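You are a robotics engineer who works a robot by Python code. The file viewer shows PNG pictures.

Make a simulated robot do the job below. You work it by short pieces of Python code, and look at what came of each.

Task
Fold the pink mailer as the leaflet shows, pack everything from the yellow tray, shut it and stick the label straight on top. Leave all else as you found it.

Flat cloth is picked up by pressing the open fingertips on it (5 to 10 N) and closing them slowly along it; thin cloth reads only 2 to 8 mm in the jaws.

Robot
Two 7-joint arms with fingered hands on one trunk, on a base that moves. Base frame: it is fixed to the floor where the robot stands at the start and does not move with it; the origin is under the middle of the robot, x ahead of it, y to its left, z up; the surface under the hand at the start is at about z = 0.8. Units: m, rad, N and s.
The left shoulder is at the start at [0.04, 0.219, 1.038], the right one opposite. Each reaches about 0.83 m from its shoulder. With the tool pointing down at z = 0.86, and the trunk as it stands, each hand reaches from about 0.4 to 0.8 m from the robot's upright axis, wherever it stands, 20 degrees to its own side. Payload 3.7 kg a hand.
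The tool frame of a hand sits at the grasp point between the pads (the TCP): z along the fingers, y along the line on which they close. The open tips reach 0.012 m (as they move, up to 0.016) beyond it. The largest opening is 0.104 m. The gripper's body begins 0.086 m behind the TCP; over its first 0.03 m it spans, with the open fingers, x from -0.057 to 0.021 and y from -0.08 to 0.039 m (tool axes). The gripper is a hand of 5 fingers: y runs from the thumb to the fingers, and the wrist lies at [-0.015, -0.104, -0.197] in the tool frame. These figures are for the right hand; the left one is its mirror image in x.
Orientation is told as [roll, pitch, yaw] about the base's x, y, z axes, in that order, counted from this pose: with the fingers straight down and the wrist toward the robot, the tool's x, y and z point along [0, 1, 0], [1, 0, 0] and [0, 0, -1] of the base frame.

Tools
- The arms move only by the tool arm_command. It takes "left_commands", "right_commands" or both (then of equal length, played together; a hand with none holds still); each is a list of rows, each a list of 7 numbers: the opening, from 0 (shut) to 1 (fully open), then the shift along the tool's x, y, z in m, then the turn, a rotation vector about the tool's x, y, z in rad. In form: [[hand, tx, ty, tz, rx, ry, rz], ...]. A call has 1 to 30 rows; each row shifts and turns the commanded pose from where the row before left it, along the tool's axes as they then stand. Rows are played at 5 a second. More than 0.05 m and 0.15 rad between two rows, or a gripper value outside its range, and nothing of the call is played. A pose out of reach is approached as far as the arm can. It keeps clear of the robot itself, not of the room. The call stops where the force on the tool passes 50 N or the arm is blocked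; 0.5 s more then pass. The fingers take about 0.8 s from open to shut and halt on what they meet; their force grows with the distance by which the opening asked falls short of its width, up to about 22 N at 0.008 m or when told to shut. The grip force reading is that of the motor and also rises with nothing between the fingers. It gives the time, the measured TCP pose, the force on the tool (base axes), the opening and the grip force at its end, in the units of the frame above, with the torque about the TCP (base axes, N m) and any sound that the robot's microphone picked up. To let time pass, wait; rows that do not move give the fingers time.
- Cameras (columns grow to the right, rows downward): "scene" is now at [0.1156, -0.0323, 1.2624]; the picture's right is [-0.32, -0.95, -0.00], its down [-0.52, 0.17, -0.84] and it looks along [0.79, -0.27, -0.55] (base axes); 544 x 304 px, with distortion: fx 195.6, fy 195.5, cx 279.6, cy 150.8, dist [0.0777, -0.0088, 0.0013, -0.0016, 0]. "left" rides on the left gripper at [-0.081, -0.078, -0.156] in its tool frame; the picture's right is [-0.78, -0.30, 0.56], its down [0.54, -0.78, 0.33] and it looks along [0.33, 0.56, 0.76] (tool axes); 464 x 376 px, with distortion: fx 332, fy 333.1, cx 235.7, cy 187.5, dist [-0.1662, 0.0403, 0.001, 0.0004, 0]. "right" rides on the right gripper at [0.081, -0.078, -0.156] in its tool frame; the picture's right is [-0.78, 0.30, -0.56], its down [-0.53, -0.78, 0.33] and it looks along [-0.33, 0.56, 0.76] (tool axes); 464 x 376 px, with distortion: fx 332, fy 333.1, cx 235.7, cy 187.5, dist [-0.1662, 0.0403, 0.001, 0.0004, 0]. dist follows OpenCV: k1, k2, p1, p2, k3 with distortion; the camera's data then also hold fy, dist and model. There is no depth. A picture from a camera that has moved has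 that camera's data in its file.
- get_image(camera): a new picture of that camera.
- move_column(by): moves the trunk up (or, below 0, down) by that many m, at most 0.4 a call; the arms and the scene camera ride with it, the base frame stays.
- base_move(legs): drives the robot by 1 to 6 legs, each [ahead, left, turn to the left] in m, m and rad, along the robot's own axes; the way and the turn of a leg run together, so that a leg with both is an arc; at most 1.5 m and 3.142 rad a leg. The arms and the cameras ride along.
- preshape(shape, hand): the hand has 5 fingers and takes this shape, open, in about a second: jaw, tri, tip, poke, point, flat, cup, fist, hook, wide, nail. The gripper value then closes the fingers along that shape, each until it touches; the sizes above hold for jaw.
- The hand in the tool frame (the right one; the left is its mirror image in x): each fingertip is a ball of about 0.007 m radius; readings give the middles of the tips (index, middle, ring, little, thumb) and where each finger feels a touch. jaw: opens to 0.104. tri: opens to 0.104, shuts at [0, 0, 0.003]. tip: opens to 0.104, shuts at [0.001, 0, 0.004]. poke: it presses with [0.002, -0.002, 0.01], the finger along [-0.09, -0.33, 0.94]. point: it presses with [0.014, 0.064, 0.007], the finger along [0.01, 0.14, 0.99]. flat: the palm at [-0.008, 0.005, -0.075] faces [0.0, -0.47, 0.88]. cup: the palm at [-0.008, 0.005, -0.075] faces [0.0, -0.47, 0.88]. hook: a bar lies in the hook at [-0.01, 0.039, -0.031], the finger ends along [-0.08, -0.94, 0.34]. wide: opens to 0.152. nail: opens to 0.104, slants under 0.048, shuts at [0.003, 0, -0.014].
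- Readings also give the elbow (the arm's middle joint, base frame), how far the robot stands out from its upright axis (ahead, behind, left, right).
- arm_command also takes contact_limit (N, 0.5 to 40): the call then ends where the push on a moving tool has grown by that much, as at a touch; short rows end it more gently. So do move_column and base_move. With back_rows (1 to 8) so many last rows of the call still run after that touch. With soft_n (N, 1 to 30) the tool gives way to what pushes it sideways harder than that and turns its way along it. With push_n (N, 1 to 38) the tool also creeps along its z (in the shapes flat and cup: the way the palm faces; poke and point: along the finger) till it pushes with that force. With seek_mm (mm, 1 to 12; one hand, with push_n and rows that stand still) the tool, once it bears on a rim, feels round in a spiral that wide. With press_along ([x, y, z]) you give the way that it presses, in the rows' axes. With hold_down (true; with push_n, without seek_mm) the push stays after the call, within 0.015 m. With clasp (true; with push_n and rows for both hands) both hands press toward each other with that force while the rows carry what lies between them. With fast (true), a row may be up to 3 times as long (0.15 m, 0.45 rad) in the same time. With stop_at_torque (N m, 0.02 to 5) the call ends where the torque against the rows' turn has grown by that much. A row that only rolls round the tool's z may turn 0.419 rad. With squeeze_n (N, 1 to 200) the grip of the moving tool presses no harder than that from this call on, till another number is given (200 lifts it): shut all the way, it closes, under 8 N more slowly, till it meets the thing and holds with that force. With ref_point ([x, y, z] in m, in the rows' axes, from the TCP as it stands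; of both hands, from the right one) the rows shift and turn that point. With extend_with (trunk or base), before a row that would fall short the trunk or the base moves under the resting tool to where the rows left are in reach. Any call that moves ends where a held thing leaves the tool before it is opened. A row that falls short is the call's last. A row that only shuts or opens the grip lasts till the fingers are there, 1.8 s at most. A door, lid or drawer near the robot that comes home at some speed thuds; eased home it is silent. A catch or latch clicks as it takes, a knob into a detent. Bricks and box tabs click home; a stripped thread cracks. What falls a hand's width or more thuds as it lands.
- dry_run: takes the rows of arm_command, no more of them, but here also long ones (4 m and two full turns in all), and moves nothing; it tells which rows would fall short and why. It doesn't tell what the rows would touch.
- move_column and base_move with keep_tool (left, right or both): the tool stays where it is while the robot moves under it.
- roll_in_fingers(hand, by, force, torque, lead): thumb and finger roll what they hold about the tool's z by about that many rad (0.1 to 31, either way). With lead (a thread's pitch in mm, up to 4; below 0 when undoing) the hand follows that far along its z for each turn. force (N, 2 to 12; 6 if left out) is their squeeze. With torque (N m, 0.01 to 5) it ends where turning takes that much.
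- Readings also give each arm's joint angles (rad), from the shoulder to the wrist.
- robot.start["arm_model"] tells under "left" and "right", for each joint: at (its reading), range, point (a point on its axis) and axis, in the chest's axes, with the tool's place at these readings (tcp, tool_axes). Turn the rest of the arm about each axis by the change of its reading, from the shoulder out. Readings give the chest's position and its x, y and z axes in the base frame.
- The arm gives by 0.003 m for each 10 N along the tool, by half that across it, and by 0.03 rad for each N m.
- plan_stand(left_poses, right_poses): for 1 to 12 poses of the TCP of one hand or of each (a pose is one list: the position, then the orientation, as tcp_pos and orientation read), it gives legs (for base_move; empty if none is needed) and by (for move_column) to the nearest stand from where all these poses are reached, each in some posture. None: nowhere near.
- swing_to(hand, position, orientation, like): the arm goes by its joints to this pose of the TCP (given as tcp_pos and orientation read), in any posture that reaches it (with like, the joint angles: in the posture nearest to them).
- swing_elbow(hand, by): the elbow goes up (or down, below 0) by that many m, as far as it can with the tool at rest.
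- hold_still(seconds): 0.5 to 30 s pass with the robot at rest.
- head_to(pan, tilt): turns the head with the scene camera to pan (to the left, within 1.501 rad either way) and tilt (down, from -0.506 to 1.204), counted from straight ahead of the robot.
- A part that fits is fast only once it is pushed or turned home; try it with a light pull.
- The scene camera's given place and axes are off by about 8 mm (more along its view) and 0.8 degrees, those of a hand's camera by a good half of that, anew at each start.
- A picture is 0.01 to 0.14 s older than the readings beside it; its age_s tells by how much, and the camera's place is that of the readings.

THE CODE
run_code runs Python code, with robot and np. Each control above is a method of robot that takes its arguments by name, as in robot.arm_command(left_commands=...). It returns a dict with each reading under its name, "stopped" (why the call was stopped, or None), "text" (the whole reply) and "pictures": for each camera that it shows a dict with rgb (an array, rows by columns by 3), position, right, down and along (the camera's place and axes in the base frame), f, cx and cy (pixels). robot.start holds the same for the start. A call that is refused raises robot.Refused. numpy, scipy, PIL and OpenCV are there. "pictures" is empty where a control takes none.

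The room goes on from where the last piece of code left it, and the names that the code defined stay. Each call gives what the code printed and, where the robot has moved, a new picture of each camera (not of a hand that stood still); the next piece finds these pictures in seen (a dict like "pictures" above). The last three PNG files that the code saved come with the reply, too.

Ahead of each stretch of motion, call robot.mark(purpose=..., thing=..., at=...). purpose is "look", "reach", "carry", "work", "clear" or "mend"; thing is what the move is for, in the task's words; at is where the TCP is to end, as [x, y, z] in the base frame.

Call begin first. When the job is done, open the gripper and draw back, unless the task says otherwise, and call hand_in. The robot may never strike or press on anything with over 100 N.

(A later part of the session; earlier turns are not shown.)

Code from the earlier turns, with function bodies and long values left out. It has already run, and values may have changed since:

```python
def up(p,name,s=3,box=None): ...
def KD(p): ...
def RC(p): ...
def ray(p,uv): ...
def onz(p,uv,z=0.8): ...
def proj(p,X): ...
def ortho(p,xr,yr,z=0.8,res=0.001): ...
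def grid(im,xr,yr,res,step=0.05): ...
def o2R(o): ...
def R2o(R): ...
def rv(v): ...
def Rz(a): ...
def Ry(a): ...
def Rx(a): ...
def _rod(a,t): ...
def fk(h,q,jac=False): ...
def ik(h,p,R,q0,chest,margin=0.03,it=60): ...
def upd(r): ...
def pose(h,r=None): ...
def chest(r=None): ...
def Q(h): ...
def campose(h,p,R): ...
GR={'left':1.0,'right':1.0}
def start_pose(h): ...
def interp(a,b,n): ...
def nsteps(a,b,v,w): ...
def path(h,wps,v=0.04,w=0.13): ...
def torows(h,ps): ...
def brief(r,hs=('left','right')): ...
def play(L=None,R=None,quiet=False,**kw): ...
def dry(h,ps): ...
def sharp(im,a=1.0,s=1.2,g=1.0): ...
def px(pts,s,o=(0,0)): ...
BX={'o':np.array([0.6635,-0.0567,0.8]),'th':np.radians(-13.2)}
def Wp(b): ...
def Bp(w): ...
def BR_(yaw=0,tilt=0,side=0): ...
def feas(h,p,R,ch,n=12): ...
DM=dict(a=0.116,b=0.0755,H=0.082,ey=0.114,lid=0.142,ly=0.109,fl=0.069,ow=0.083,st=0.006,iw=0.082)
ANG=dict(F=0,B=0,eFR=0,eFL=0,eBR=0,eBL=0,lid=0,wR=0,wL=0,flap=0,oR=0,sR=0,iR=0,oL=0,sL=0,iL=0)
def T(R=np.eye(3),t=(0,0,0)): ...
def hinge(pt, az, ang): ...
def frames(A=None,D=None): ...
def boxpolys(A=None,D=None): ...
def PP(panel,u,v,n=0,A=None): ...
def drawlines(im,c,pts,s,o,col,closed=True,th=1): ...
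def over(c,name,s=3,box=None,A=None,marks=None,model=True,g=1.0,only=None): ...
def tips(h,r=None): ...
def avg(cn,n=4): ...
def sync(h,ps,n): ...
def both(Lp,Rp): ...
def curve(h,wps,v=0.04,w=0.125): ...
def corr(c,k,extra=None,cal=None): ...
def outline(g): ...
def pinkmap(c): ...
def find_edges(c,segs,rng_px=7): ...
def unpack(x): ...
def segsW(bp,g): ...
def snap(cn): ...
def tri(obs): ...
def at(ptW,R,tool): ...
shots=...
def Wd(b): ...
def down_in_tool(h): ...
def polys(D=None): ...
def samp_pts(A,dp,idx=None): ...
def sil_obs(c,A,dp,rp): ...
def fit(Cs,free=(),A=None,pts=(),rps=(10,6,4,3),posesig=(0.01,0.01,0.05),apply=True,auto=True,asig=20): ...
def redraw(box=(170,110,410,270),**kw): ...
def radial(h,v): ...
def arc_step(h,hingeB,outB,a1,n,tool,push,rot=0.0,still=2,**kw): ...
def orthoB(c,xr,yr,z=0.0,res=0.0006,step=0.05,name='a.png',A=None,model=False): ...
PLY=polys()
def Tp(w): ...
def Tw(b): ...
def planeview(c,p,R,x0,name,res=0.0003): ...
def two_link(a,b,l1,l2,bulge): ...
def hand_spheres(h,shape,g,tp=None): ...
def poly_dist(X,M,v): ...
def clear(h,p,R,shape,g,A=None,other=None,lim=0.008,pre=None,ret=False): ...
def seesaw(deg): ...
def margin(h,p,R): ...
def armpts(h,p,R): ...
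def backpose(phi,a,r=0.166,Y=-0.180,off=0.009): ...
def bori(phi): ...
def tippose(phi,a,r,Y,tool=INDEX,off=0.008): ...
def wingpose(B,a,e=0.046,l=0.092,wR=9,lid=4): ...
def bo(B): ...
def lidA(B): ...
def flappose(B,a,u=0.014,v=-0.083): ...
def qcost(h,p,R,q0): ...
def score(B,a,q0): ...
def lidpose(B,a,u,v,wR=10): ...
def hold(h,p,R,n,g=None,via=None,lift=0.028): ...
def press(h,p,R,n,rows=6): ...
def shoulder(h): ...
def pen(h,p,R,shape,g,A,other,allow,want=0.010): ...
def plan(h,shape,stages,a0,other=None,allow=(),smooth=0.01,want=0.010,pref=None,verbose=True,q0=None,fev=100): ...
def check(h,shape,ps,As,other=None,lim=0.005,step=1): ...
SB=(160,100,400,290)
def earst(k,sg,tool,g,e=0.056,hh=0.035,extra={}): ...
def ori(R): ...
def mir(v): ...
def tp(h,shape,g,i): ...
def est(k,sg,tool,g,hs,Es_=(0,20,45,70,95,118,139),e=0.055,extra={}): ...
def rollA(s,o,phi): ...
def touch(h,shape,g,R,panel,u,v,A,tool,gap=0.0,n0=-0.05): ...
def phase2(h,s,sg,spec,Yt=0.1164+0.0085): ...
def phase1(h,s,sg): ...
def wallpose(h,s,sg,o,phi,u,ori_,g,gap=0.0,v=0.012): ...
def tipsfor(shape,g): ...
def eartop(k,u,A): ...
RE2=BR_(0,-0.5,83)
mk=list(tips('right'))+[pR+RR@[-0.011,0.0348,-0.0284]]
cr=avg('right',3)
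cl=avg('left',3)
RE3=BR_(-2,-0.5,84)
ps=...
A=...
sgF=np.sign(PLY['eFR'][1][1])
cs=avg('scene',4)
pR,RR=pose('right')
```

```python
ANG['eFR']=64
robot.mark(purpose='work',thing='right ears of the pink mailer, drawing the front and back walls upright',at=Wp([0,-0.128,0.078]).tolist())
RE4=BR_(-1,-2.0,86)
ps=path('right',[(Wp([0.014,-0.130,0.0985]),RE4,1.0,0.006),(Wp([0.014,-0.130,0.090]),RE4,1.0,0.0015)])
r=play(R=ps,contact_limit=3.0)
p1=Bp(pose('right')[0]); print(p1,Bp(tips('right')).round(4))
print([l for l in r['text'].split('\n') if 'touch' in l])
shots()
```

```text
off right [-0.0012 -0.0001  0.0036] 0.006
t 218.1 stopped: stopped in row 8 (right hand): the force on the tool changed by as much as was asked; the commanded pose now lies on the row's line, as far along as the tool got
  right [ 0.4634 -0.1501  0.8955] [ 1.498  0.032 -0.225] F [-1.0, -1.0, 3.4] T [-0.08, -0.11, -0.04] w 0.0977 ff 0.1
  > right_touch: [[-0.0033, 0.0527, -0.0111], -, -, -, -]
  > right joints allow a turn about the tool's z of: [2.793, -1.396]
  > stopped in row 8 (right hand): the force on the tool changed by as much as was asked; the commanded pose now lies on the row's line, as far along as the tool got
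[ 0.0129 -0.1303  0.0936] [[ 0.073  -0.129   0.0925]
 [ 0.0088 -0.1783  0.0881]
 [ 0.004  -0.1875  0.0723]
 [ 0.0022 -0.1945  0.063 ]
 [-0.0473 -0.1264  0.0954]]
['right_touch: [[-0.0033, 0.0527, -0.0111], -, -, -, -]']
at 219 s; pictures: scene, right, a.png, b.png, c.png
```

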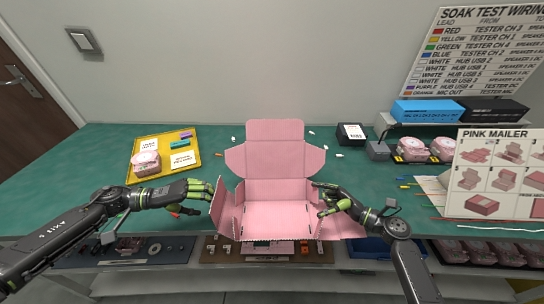

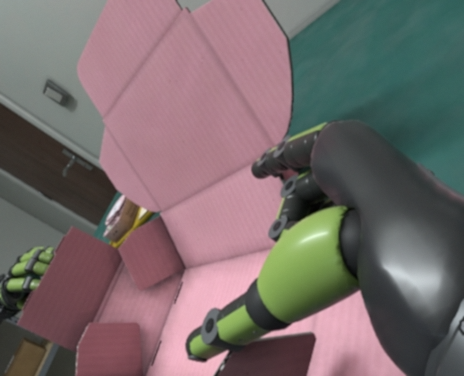

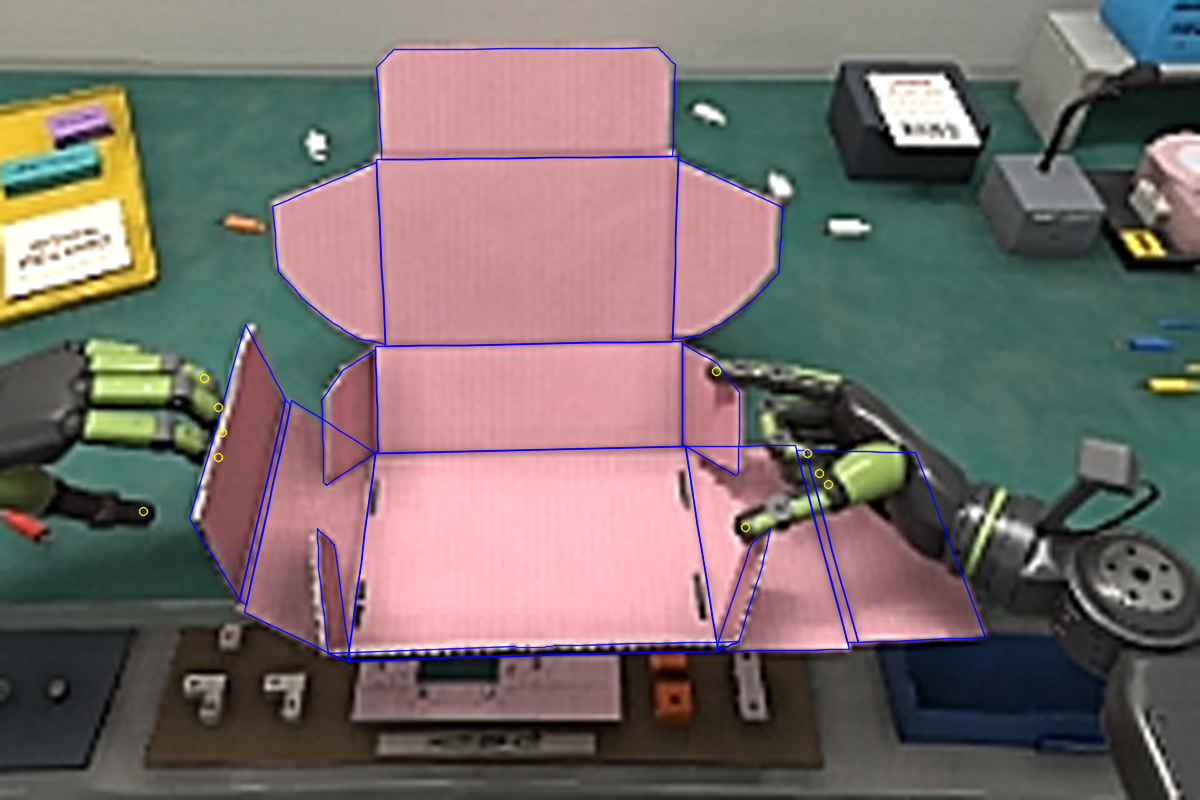

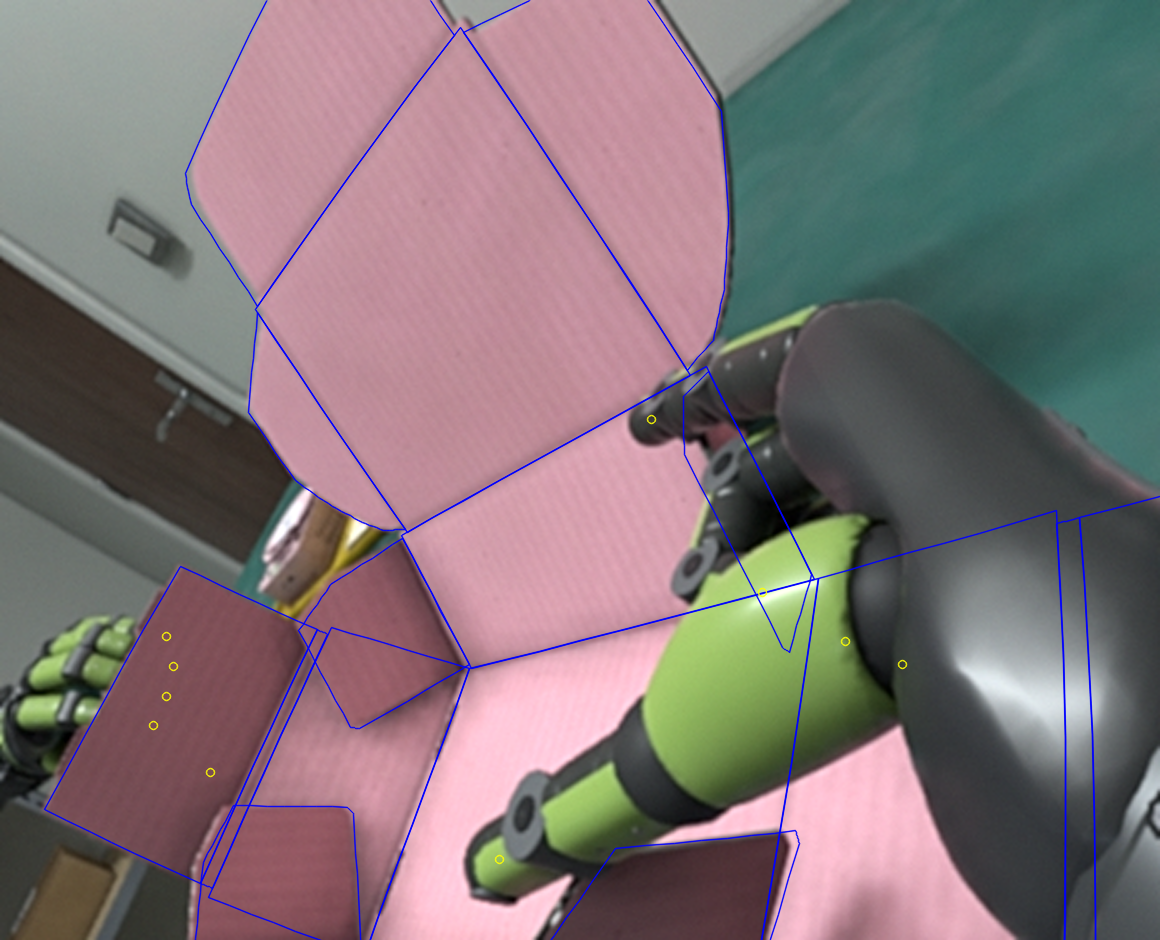

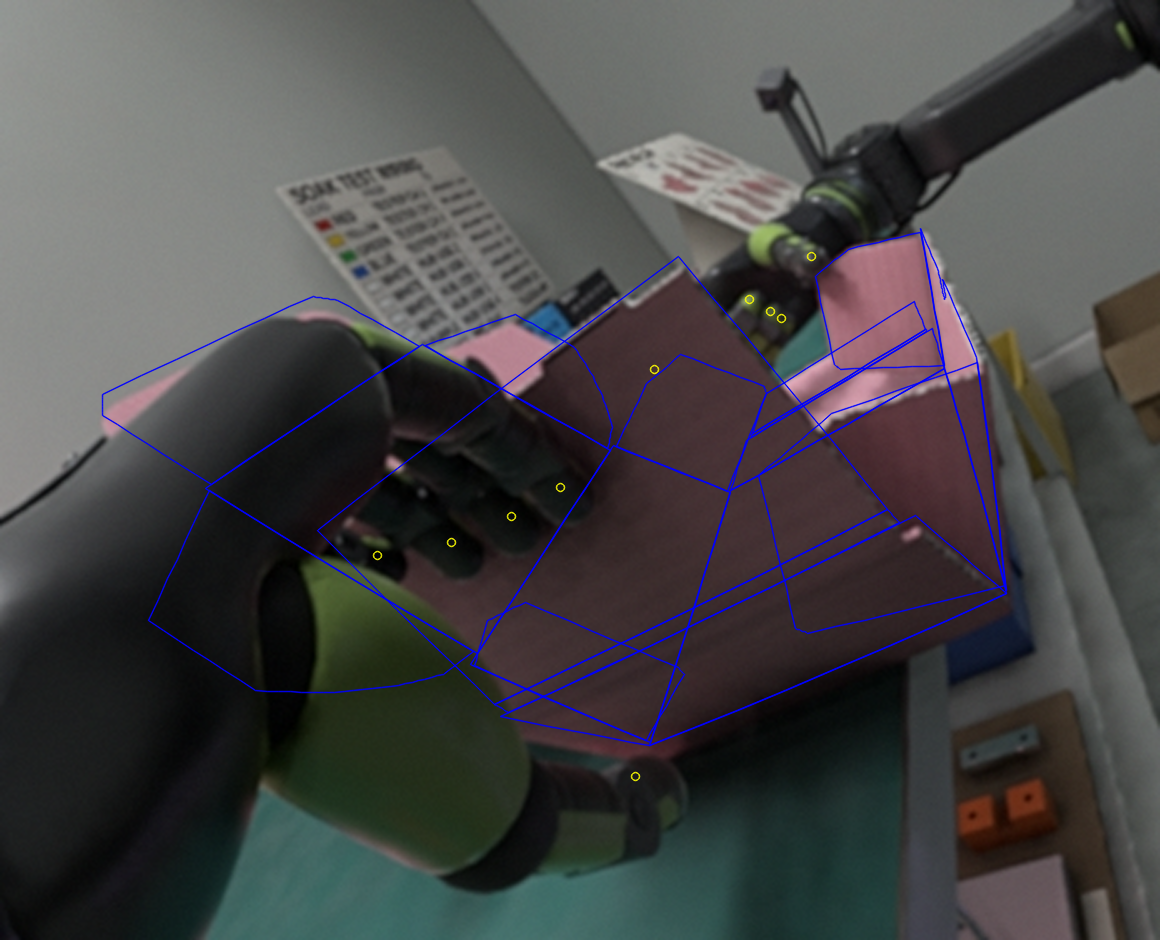

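```python
def RE_(t): return BR_(-1,t,86)
WA=[(0.0095,0.0930,0.93,-2.0),(0.0055,0.0918,0.88,-1.9),(0.0015,0.0898,0.82,-1.6),(-0.002,0.0870,0.77,-1.1)]
ps=[(Wp([x,-0.130,z]),RE_(t),g) for x,z,g,t in WA]
r=play(R=ps)
print(Bp(pose('right')[0]))
shots(A={'B':70})
```

```text
t 222.6 stopped: stopped in row 4 (right hand): the held thing left the tool; the commanded pose is now the measured one
  right [ 0.4494 -0.1475  0.8883] [ 1.503  0.031 -0.218] F [0.6, 0.2, 2.0] T [0.02, 0.07, 0.08] w 0.0835 ff 0.0
  > right_touch: [-, -, -, -, [-0.0026, -0.0606, -0.015]]
  > right joints allow a turn about the tool's z of: [2.793, -1.571]
  > stopped in row 4 (right hand): the held thing left the tool; the commanded pose is now the measured one
[-0.0014 -0.1306  0.0864]
at 223 s; pictures: scene, right, a.png, b.png, c.png
```

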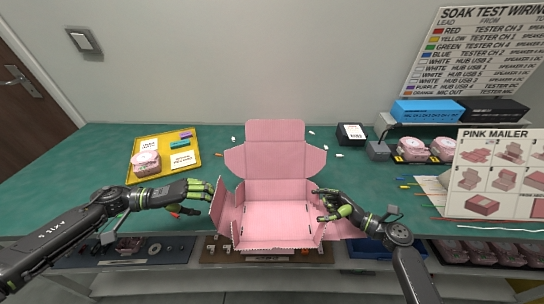

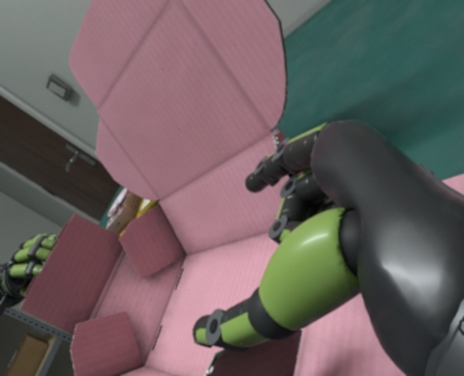

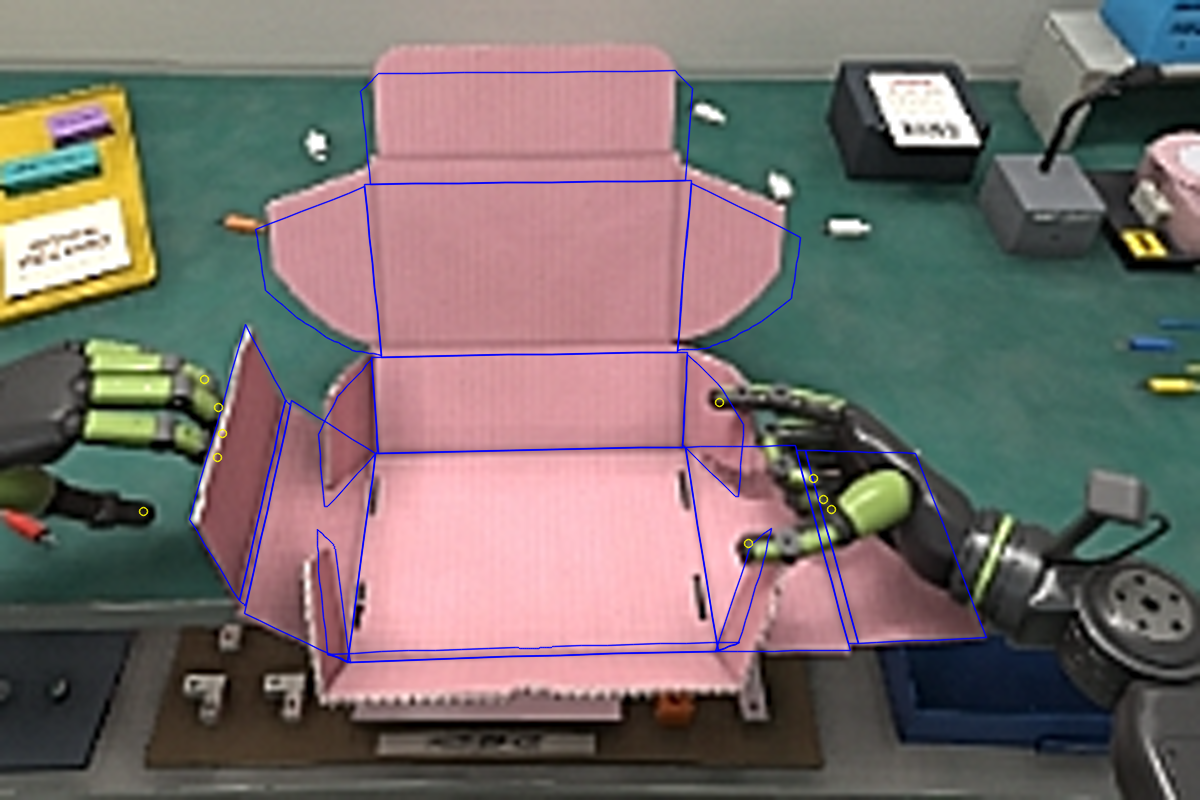

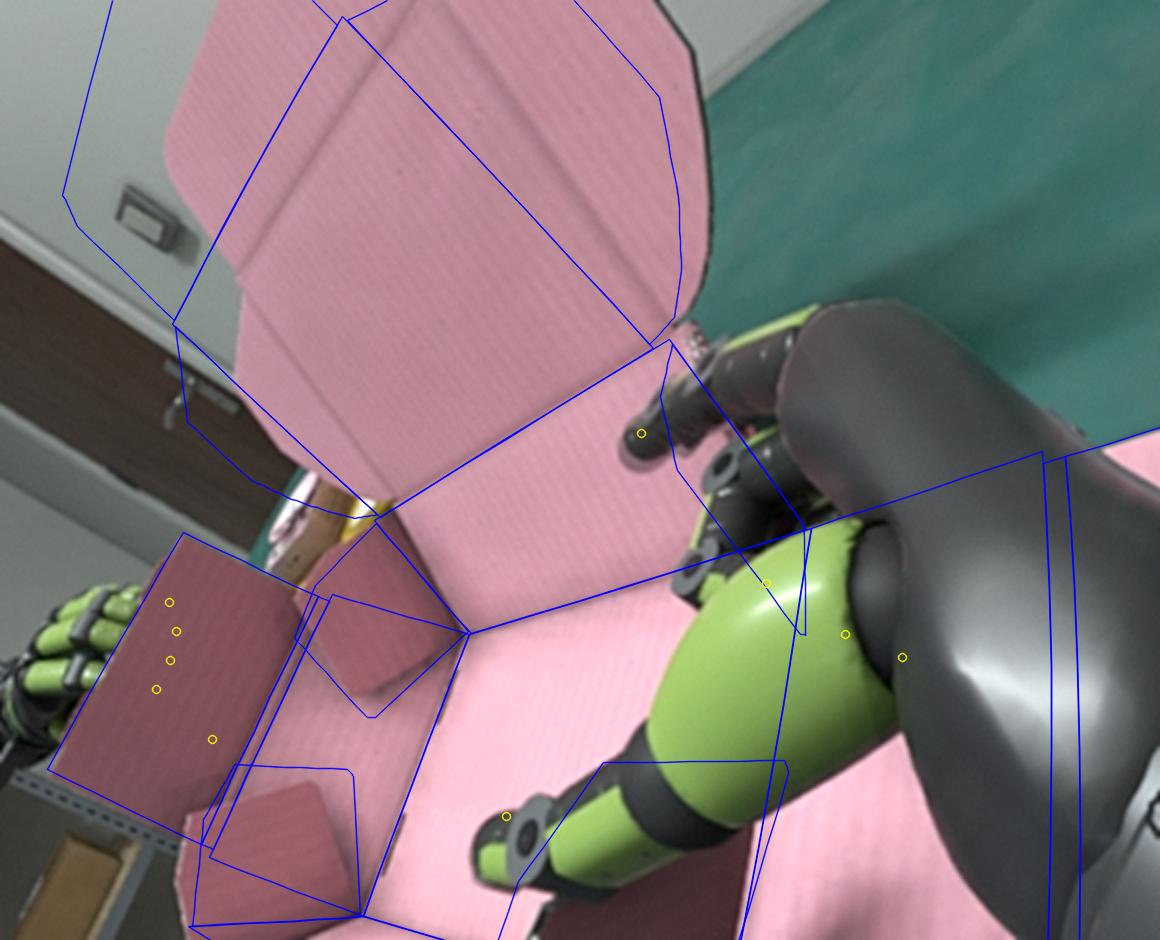

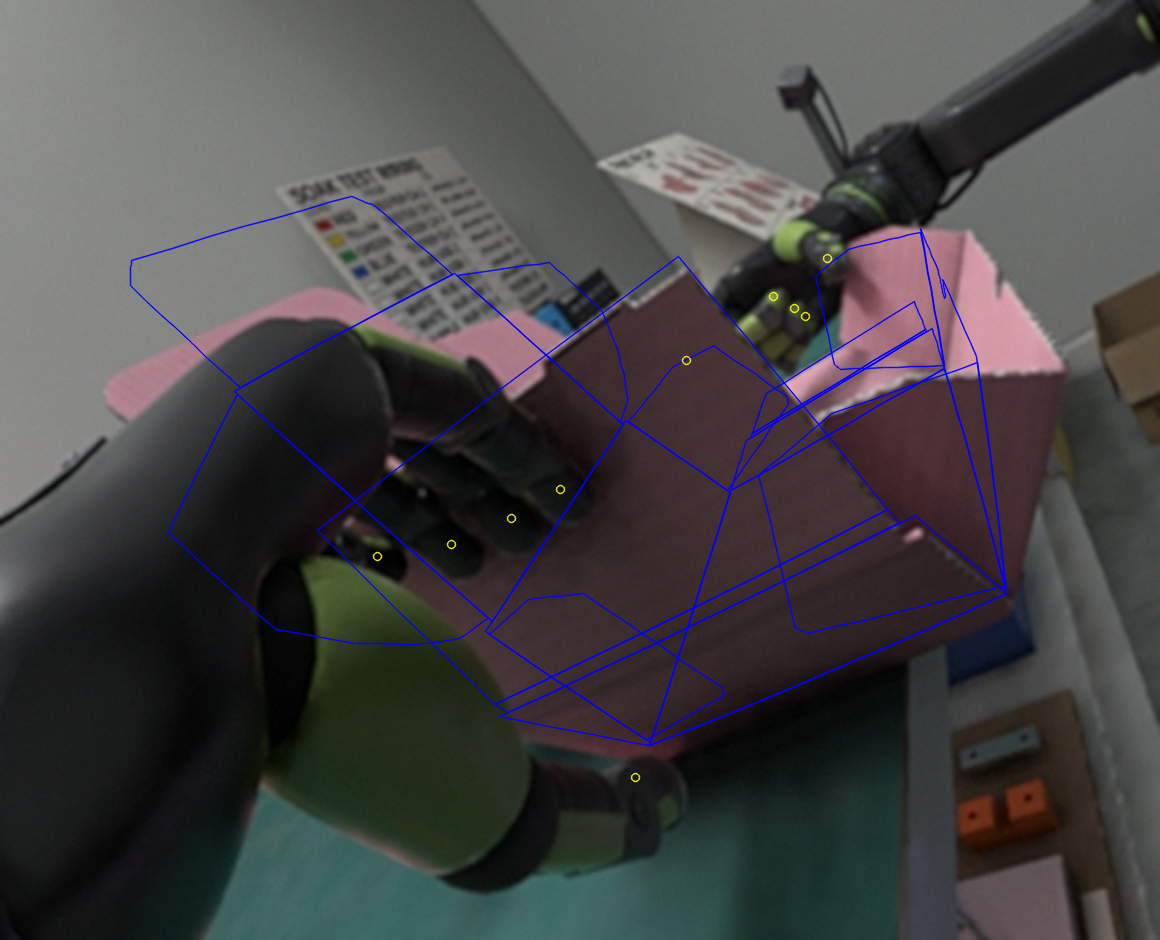

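```python
A=fit(list(C.values()),['B','lid','eBR','eBL','F','eFR','eFL'],A={'F':48,'B':56,'eBR':63,'eFR':62,'eFL':70},posesig=(0.002,0.002,0.01),asig=6,apply=True)
redraw(box=SB)
def earpinch(h,k,u,v,lean,A=None,sgn=1):
    """pose for a jaw pinch on a panel: tool y along the panel's inner normal, tool z down in its plane"""
    M=frames(A)[k]; Rb=Rz(BX['th']); y=sgn*Rb@M[:3,2]; d=Wd([np.sin(np.radians(lean)),0,-np.cos(np.radians(lean))]); z=d-y*(d@y); z/=np.linalg.norm(z)
    R=np.c_[np.cross(y,z),y,z]; return at(PP(k,u,v,0,A),R,[0,0,0.003]),R
def rotB(p,R,deg,bias=0.0):
    o=Wp([DM['b'],0,0.001]); ax=Wd([0,1,0]); Rr=rv(-ax*np.radians(deg)); d=p-o; d_=d-ax*(d@ax)
    return o+Rr@(d-d_/np.linalg.norm(d_)*bias),Rr@R
for lean in (0,10,20):
    p,R=earpinch('right','eBR',0.053,0.042,lean); print(lean,Bp(p).round(3),ori(R).round(),margin('right',p,R),clear('right',p,R,'jaw',0.3,lim=0.012))
    p2,R2=rotB(p,R,84-ANG['B']); print('   ',Bp(p2).round(3),ori(R2).round(),margin('right',p2,R2),clear('right',p2,R2,'jaw',0.03,A={'B':84},lim=0.012))
```

```text
n [91, 35, 54] rms 0.93 shift(box axes) [0.0011 0.0008] turn 0.21 {'B': (np.float64(59.6), np.float64(0.7)), 'lid': (np.float64(6.1), np.float64(1.0)), 'eBR': (np.float64(51.0), np.float64(4.6)), 'eBL': (np.float64(67.4), np.float64(2.2)), 'F': (np.float64(51.6), np.float64(0.6)), 'eFR': (np.float64(59.7), np.float64(3.4)), 'eFL': (np.float64(70.0), np.float64(6.0))}
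0 [ 0.062 -0.149  0.061] [125.  19.  -0.] -- palm/wR+ -15, palm/wR- -9, wrist/wR+ 6
    [ 0.039 -0.149  0.05 ] [129.   4. -20.] 0.61 palm/wR+ -15, palm/wR- -9, middle3/eBR+ 1, index3/eBR+ 1, thumb3/eBR- 1, ring3/eBR+ 2, little3/eBR+ 3, thumb2/eBR- 4, wrist/wR+ 6, middle2/eBR+ 8, index2/eBR+ 10, ring2/eBR+ 12
10 [ 0.062 -0.149  0.061] [125.  19.  -9.] 0.25 palm/wR+ 3
    [ 0.038 -0.149  0.05 ] [129.   4. -29.] 0.78 middle3/eBR+ 1, index3/eBR+ 1, thumb3/eBR- 1, ring3/eBR+ 2, little3/eBR+ 3, palm/wR+ 3, thumb2/eBR- 4, middle2/eBR+ 8, index2/eBR+ 10, ring2/eBR+ 12
20 [ 0.061 -0.149  0.061] [125.  19. -19.] 0.44 
    [ 0.038 -0.149  0.049] [129.   4. -39.] 0.77 index3/eBR+ 1, middle3/eBR+ 1, thumb3/eBR- 1, ring3/eBR+ 2, thumb2/eBR- 4, little3/eBR+ 4, middle2/eBR+ 8, index2/eBR+ 10, ring2/eBR+ 12
at 223 s; pictures: a.png, b.png, c.png
```

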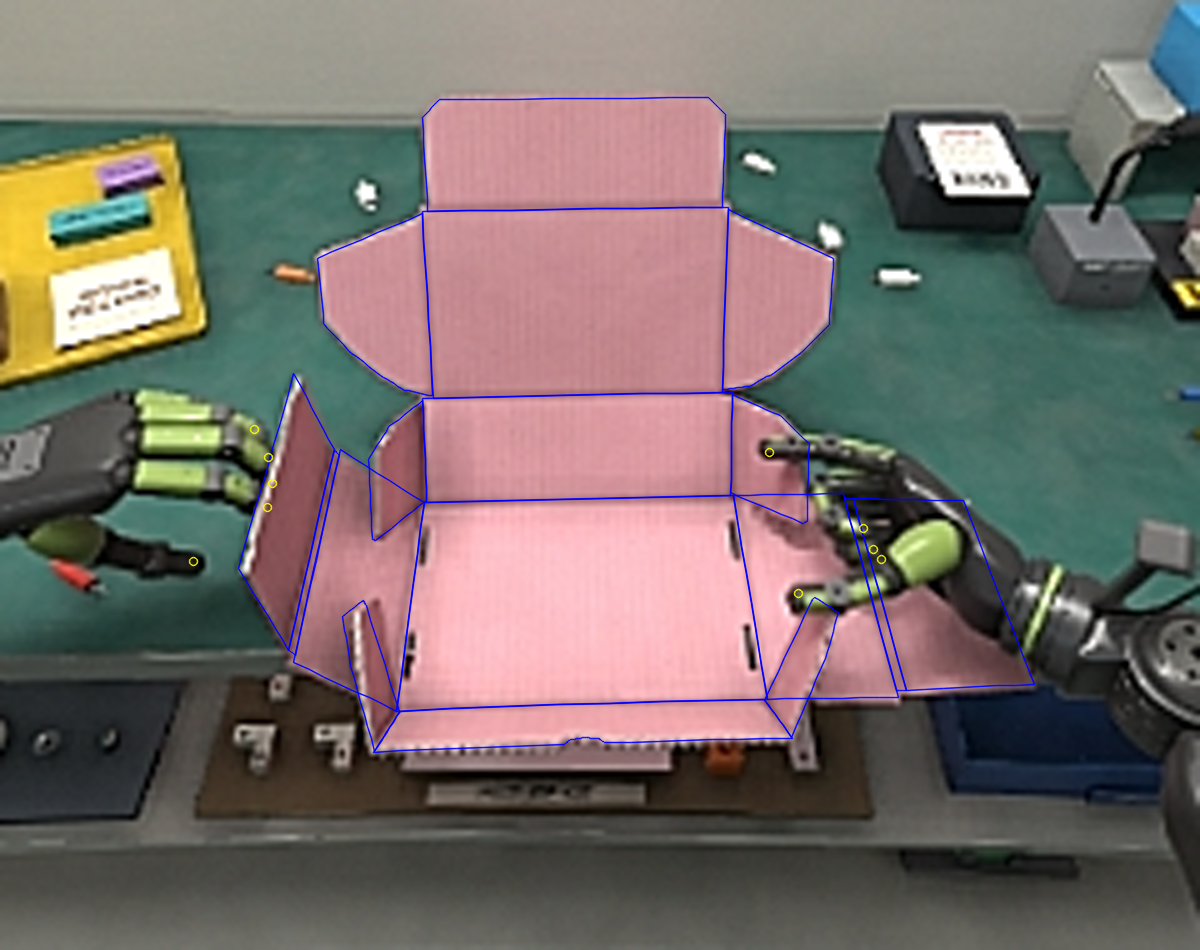

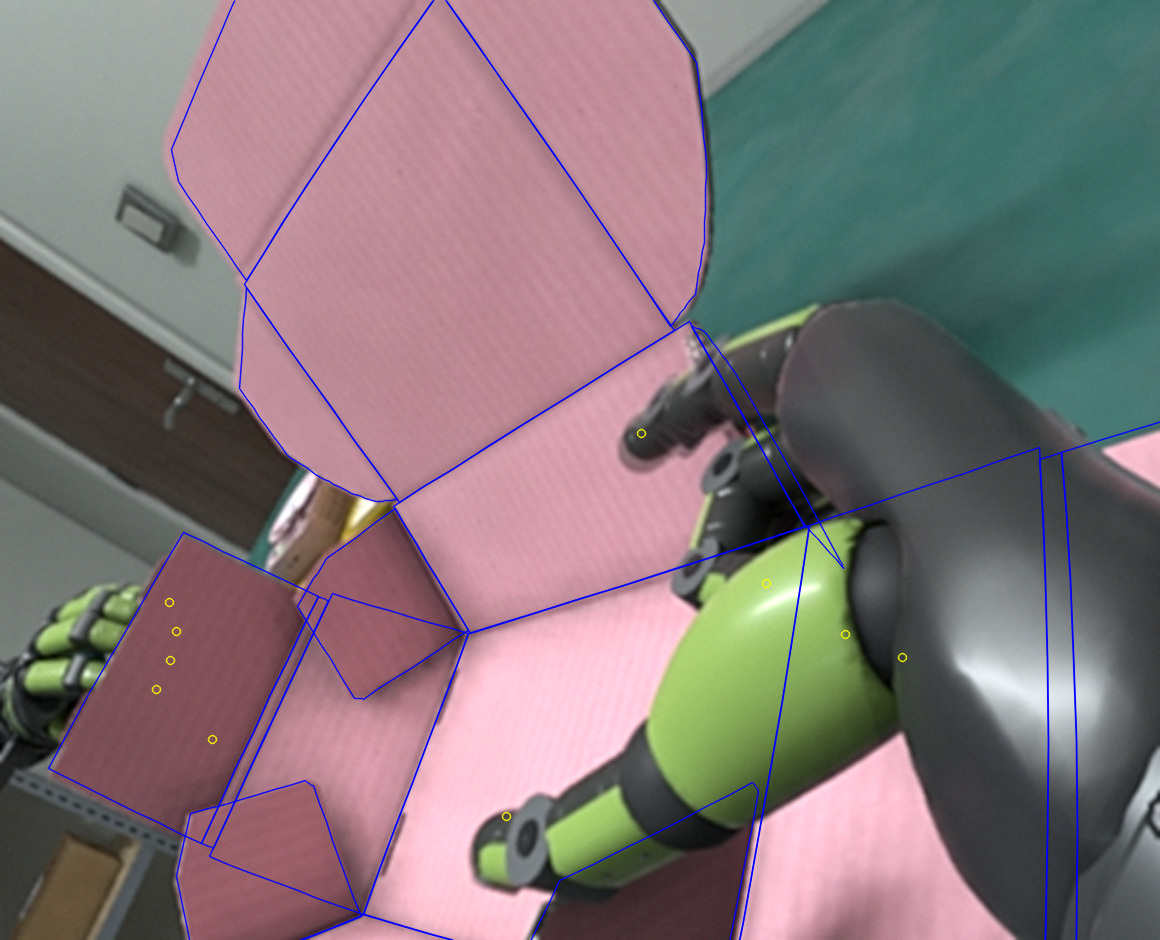

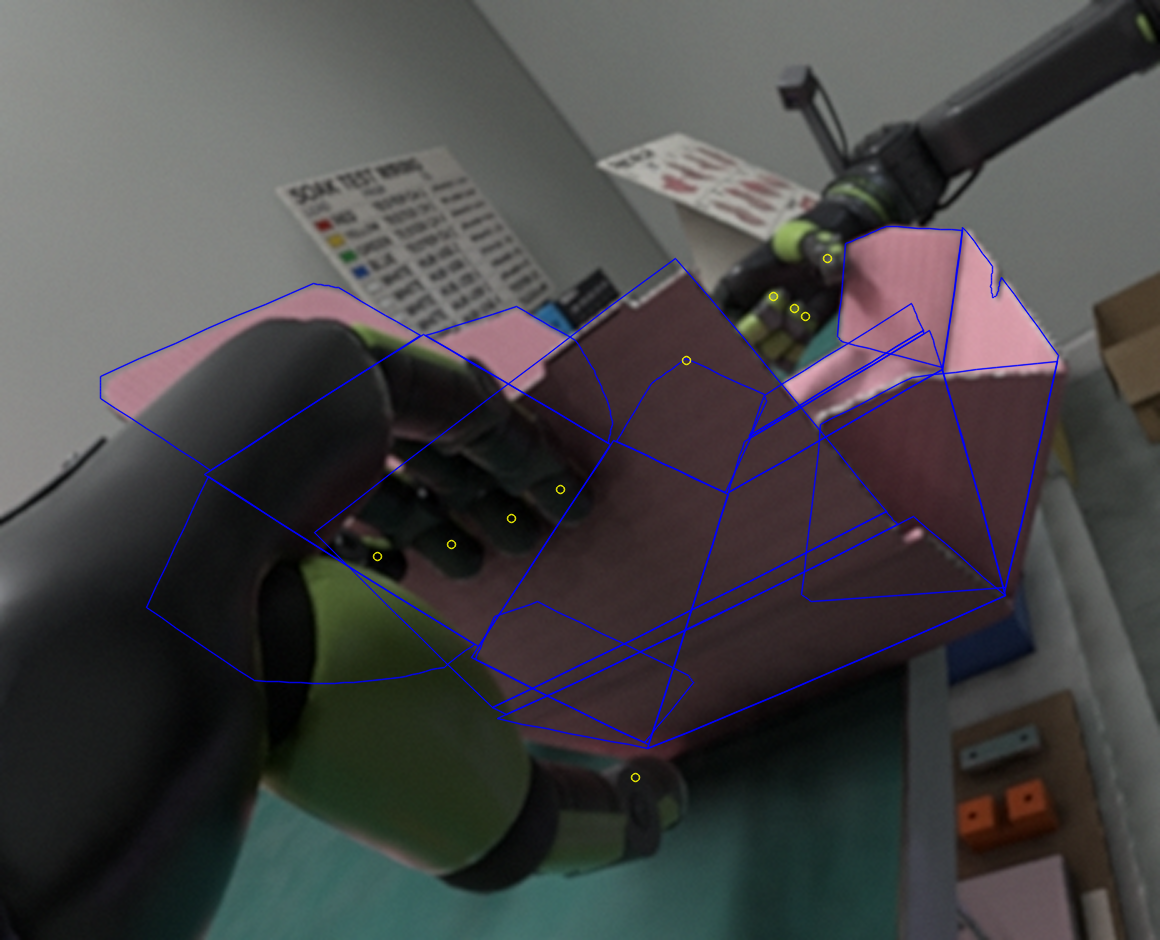

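```python
ANG['eBR']=56
pE,RE=earpinch('right','eBR',0.053,0.042,20); pH=pE-RE[:,2]*0.07
pR,RR=pose('right')
Rw=[(pR+Wd([0.004,-0.003,0.028]),RR,0.8),(Wp([0.0,-0.15,0.14]),BR_(30,5,50),0.9),(Wp([0.02,-0.16,0.14]),BR_(80,10,10),1.0),(pH,RE,1.0)]
Rp=curve('right',Rw,w=0.135)
print(len(Rp),[(i,s) for i,q in enumerate(Rp) for s in [clear('right',q[0],q[1],'tip',q[2],lim=0.012)] if s],'|',clear('right',pH,RE,'jaw',1.0,lim=0.02))
d=dry('right',Rp+[(pE,RE,0.3)])
```

```text
21 [] | 
right every row is in reach
right fingertips at the last pose, as now bent (base frame): [[0.493, -0.128, 0.873], [0.506, -0.19, 0.908], [0.519, -0.194, 0.92], [0.529, -0.194, 0.929], [0.525, -0.218, 0.848]]
at 223 s; pictures: scene
```

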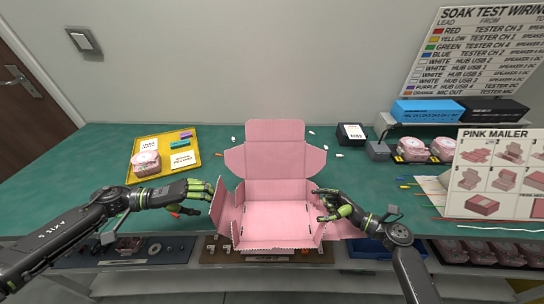

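```python
robot.mark(purpose='mend',thing='back-right ear of the pink mailer, to pinch it and stand the back wall up',at=pE.tolist())
r=play(R=Rp)
r=upd(robot.preshape(shape='jaw',hand='right')); GR['right']=1.0; brief(r,['right'])
shots()
A=fit(list(C.values()),['B','lid','eBR','F','eFR'],posesig=(0.002,0.002,0.01),asig=6,apply=True)
redraw(box=SB)
```

```text
t 228.0 stopped: None
  right [ 0.491  -0.1977  0.9264] [-0.339 -0.287  1.9  ] F [-0.1, -0.2, -1.0] T [0.01, -0.05, -0.02] w 0.0967 ff 0.1
  > right joints allow a turn about the tool's z of: [3.142, -1.396]
t 229.0 stopped: None
  right [ 0.491  -0.1979  0.9264] [-0.337 -0.287  1.9  ] F [-1.4, 0.2, -0.8] T [0.01, 0.0, -0.02] w 0.1001 ff 0.1
n [104, 18, 58] rms 0.69 shift(box axes) [-0.0009 -0.0007] turn -0.27 {'B': (np.float64(58.3), np.float64(0.7)), 'lid': (np.float64(7.1), np.float64(1.1)), 'eBR': (np.float64(61.4), np.float64(2.1)), 'F': (np.float64(59.6), np.float64(0.4)), 'eFR': (np.float64(61.9), np.float64(2.4))}
at 229 s; pictures: scene, right, a.png, b.png, c.png
```

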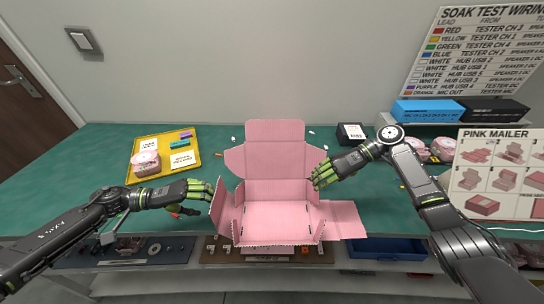

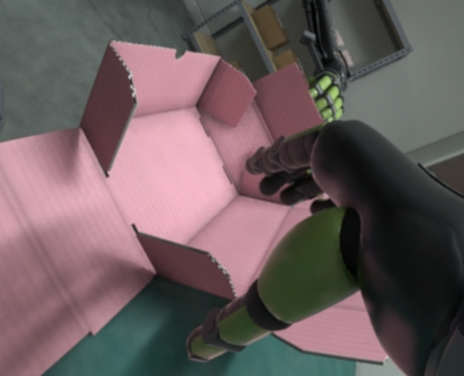

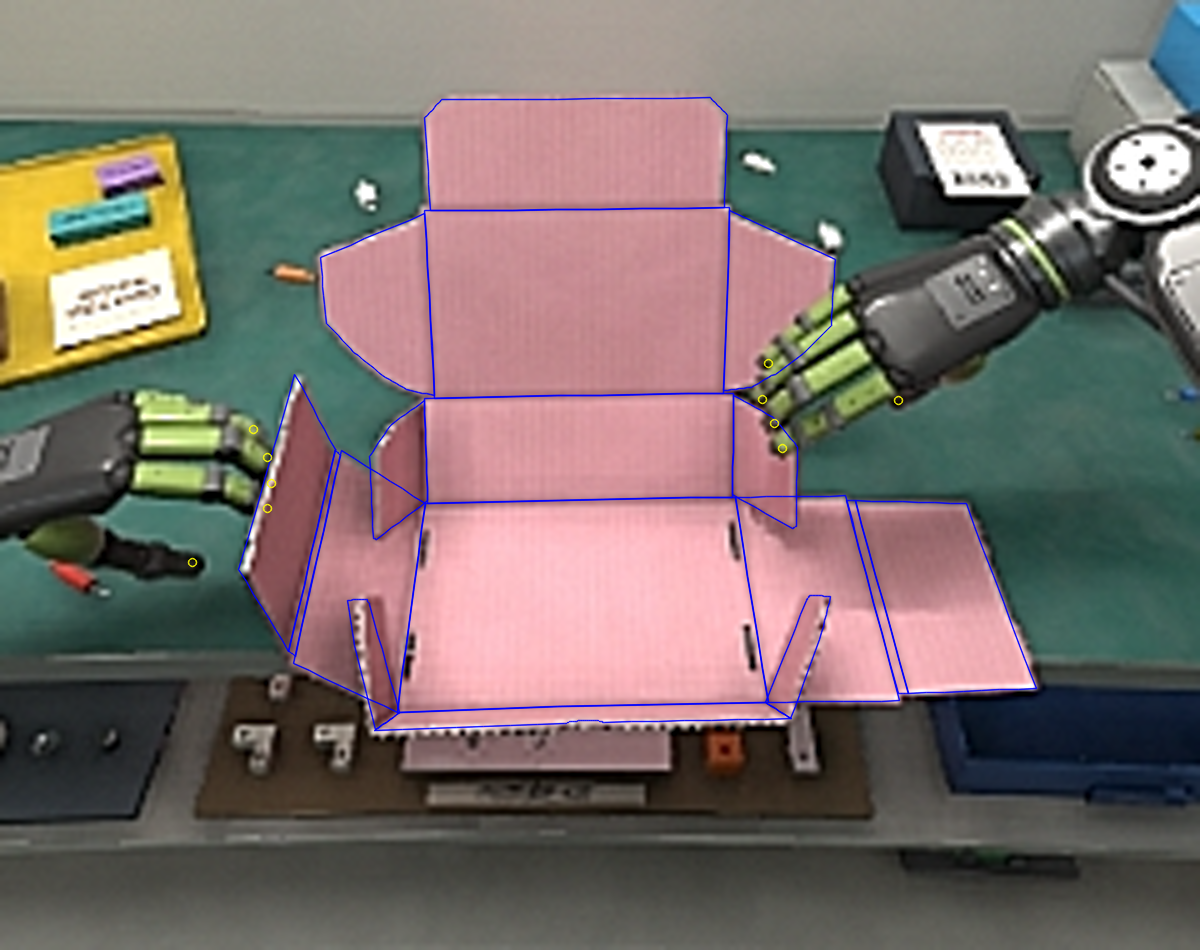

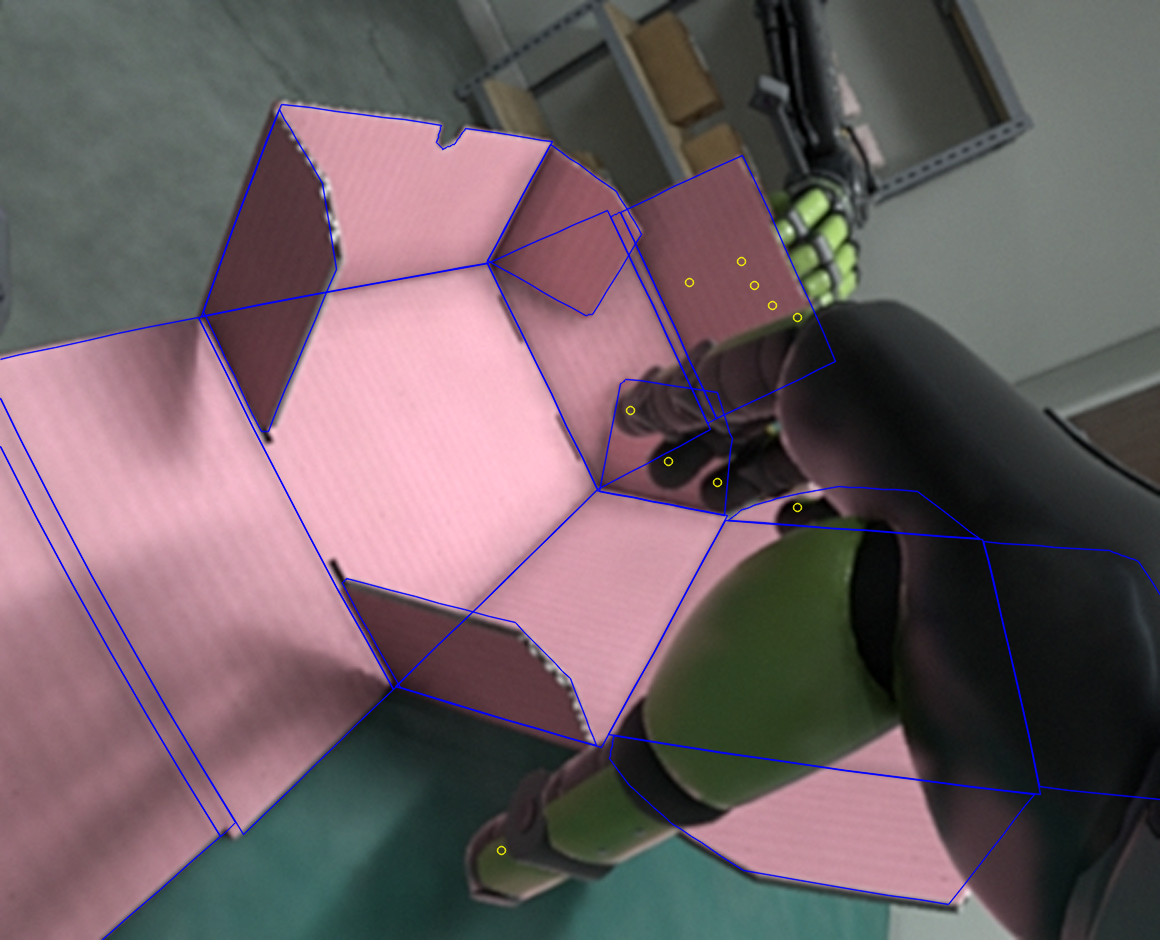

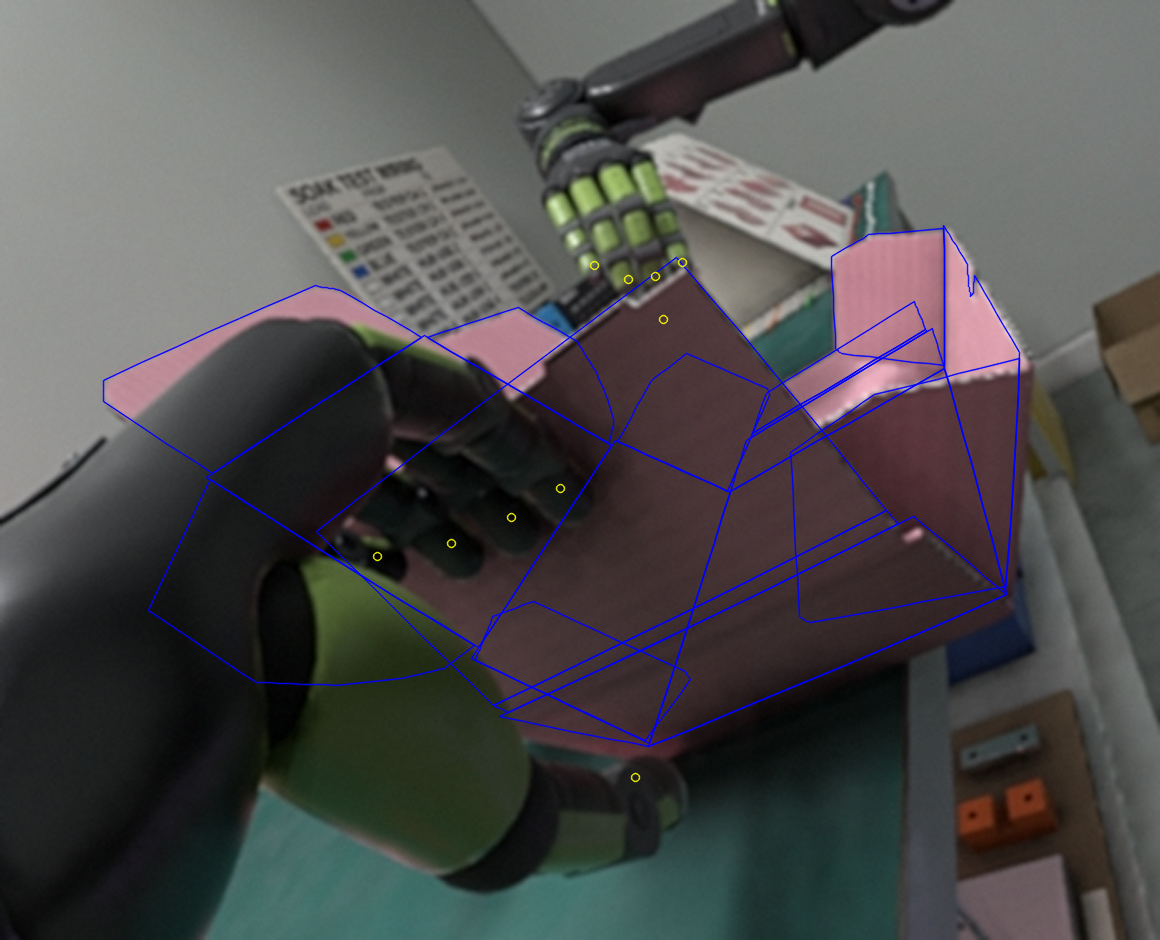

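```python
pE,RE=earpinch('right','eBR',0.052,0.042,20)
print(clear('right',pE,RE,'jaw',0.2,lim=0.012))
ps=path('right',[(pE-RE[:,2]*0.035,RE,0.5,0.012),(pE,RE,0.2,0.012),(pE,RE,0.0)])+[(pE,RE,0.0)]*2
r=play(R=ps,squeeze_n=200)
M0=frames()['eBR']; Tb=np.eye(4); Tb[:3,:3]=Rz(BX['th']); Tb[:3,3]=BX['o']
H=np.eye(4); H[:3,:3]=RE; H[:3,3]=pE; HE=np.linalg.inv(Tb@M0)@H
def earpose(B,e,bias=0.0):
    X=Tb@frames({'B':B,'eBR':e})['eBR']@HE; p=X[:3,3]; return (p-[0,0,bias],X[:3,:3],0.0)
B0,e0=ANG['B'],ANG['eBR']
ps=[earpose(B0+(85-B0)*t,e0+(88-e0)*t,0.0015*min(1,t*4)) for t in np.linspace(0,1,9)[1:]]
print(ori(ps[-1][1]).round(),clear('right',ps[-1][0],ps[-1][1],'jaw',0.03,A={'B':85,'eBR':88},lim=0.008))
if not r['stopped']:
    robot.mark(purpose='work',thing='back wall of the pink mailer, stood up by its right ear',at=ps[-1][0].tolist())
    r=play(R=ps+[ps[-1]]*2)
shots(A={'B':85,'eBR':88})
```

```text
index3/eBR+ 10, middle3/eBR+ 10, thumb3/eBR- 10, ring3/eBR+ 11, thumb2/eBR- 12
t 232.9 stopped: None
  right [ 0.5059 -0.1686  0.8656] [-0.345 -0.258  1.802] F [-0.2, 0.8, -0.1] T [-0.01, 0.0, 0.1] w 0.0 ff 22.4
  > left_mean force: [0.01, 0.25, -0.07]
  > right_mean force: [-0.04, 0.56, 0.68]
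  > right_touch: [[0.0071, 0.0009, 0.0026], [-0.0113, 0.0002, 0.0025], [-0.0279, -0.0008, -0.0001], -, [0.0009, -0.0016, 0.0031]]
  > right joints allow a turn about the tool's z of: [2.618, -1.571]
[ 92.   0. -43.] middle3/eBR+ 1, index3/eBR+ 1, thumb3/eBR- 1, ring3/eBR+ 2, thumb2/eBR- 4, little3/eBR+ 4, thumb1/eFR+ 7, middle2/eBR+ 8
t 235.0 stopped: None
  right [ 0.4783 -0.1389  0.8517] [-0.752  0.     1.4  ] F [-3.2, 0.8, 3.0] T [-0.11, 0.01, 0.05] w 0.0 ff 22.3
  > left_mean force: [0.3, 0.14, -0.2]
  > right_mean force: [-2.33, 0.85, 3.13]
  > right_touch: [[0.0048, 0.0009, 0.003], [-0.011, 0.0003, 0.0031], [-0.0279, -0.001, 0.0], -, [-0.0004, -0.0032, 0.0033]]
  > right joints allow a turn about the tool's z of: [1.222, -3.84]
at 235 s; pictures: scene, right, a.png, b.png, c.png
```

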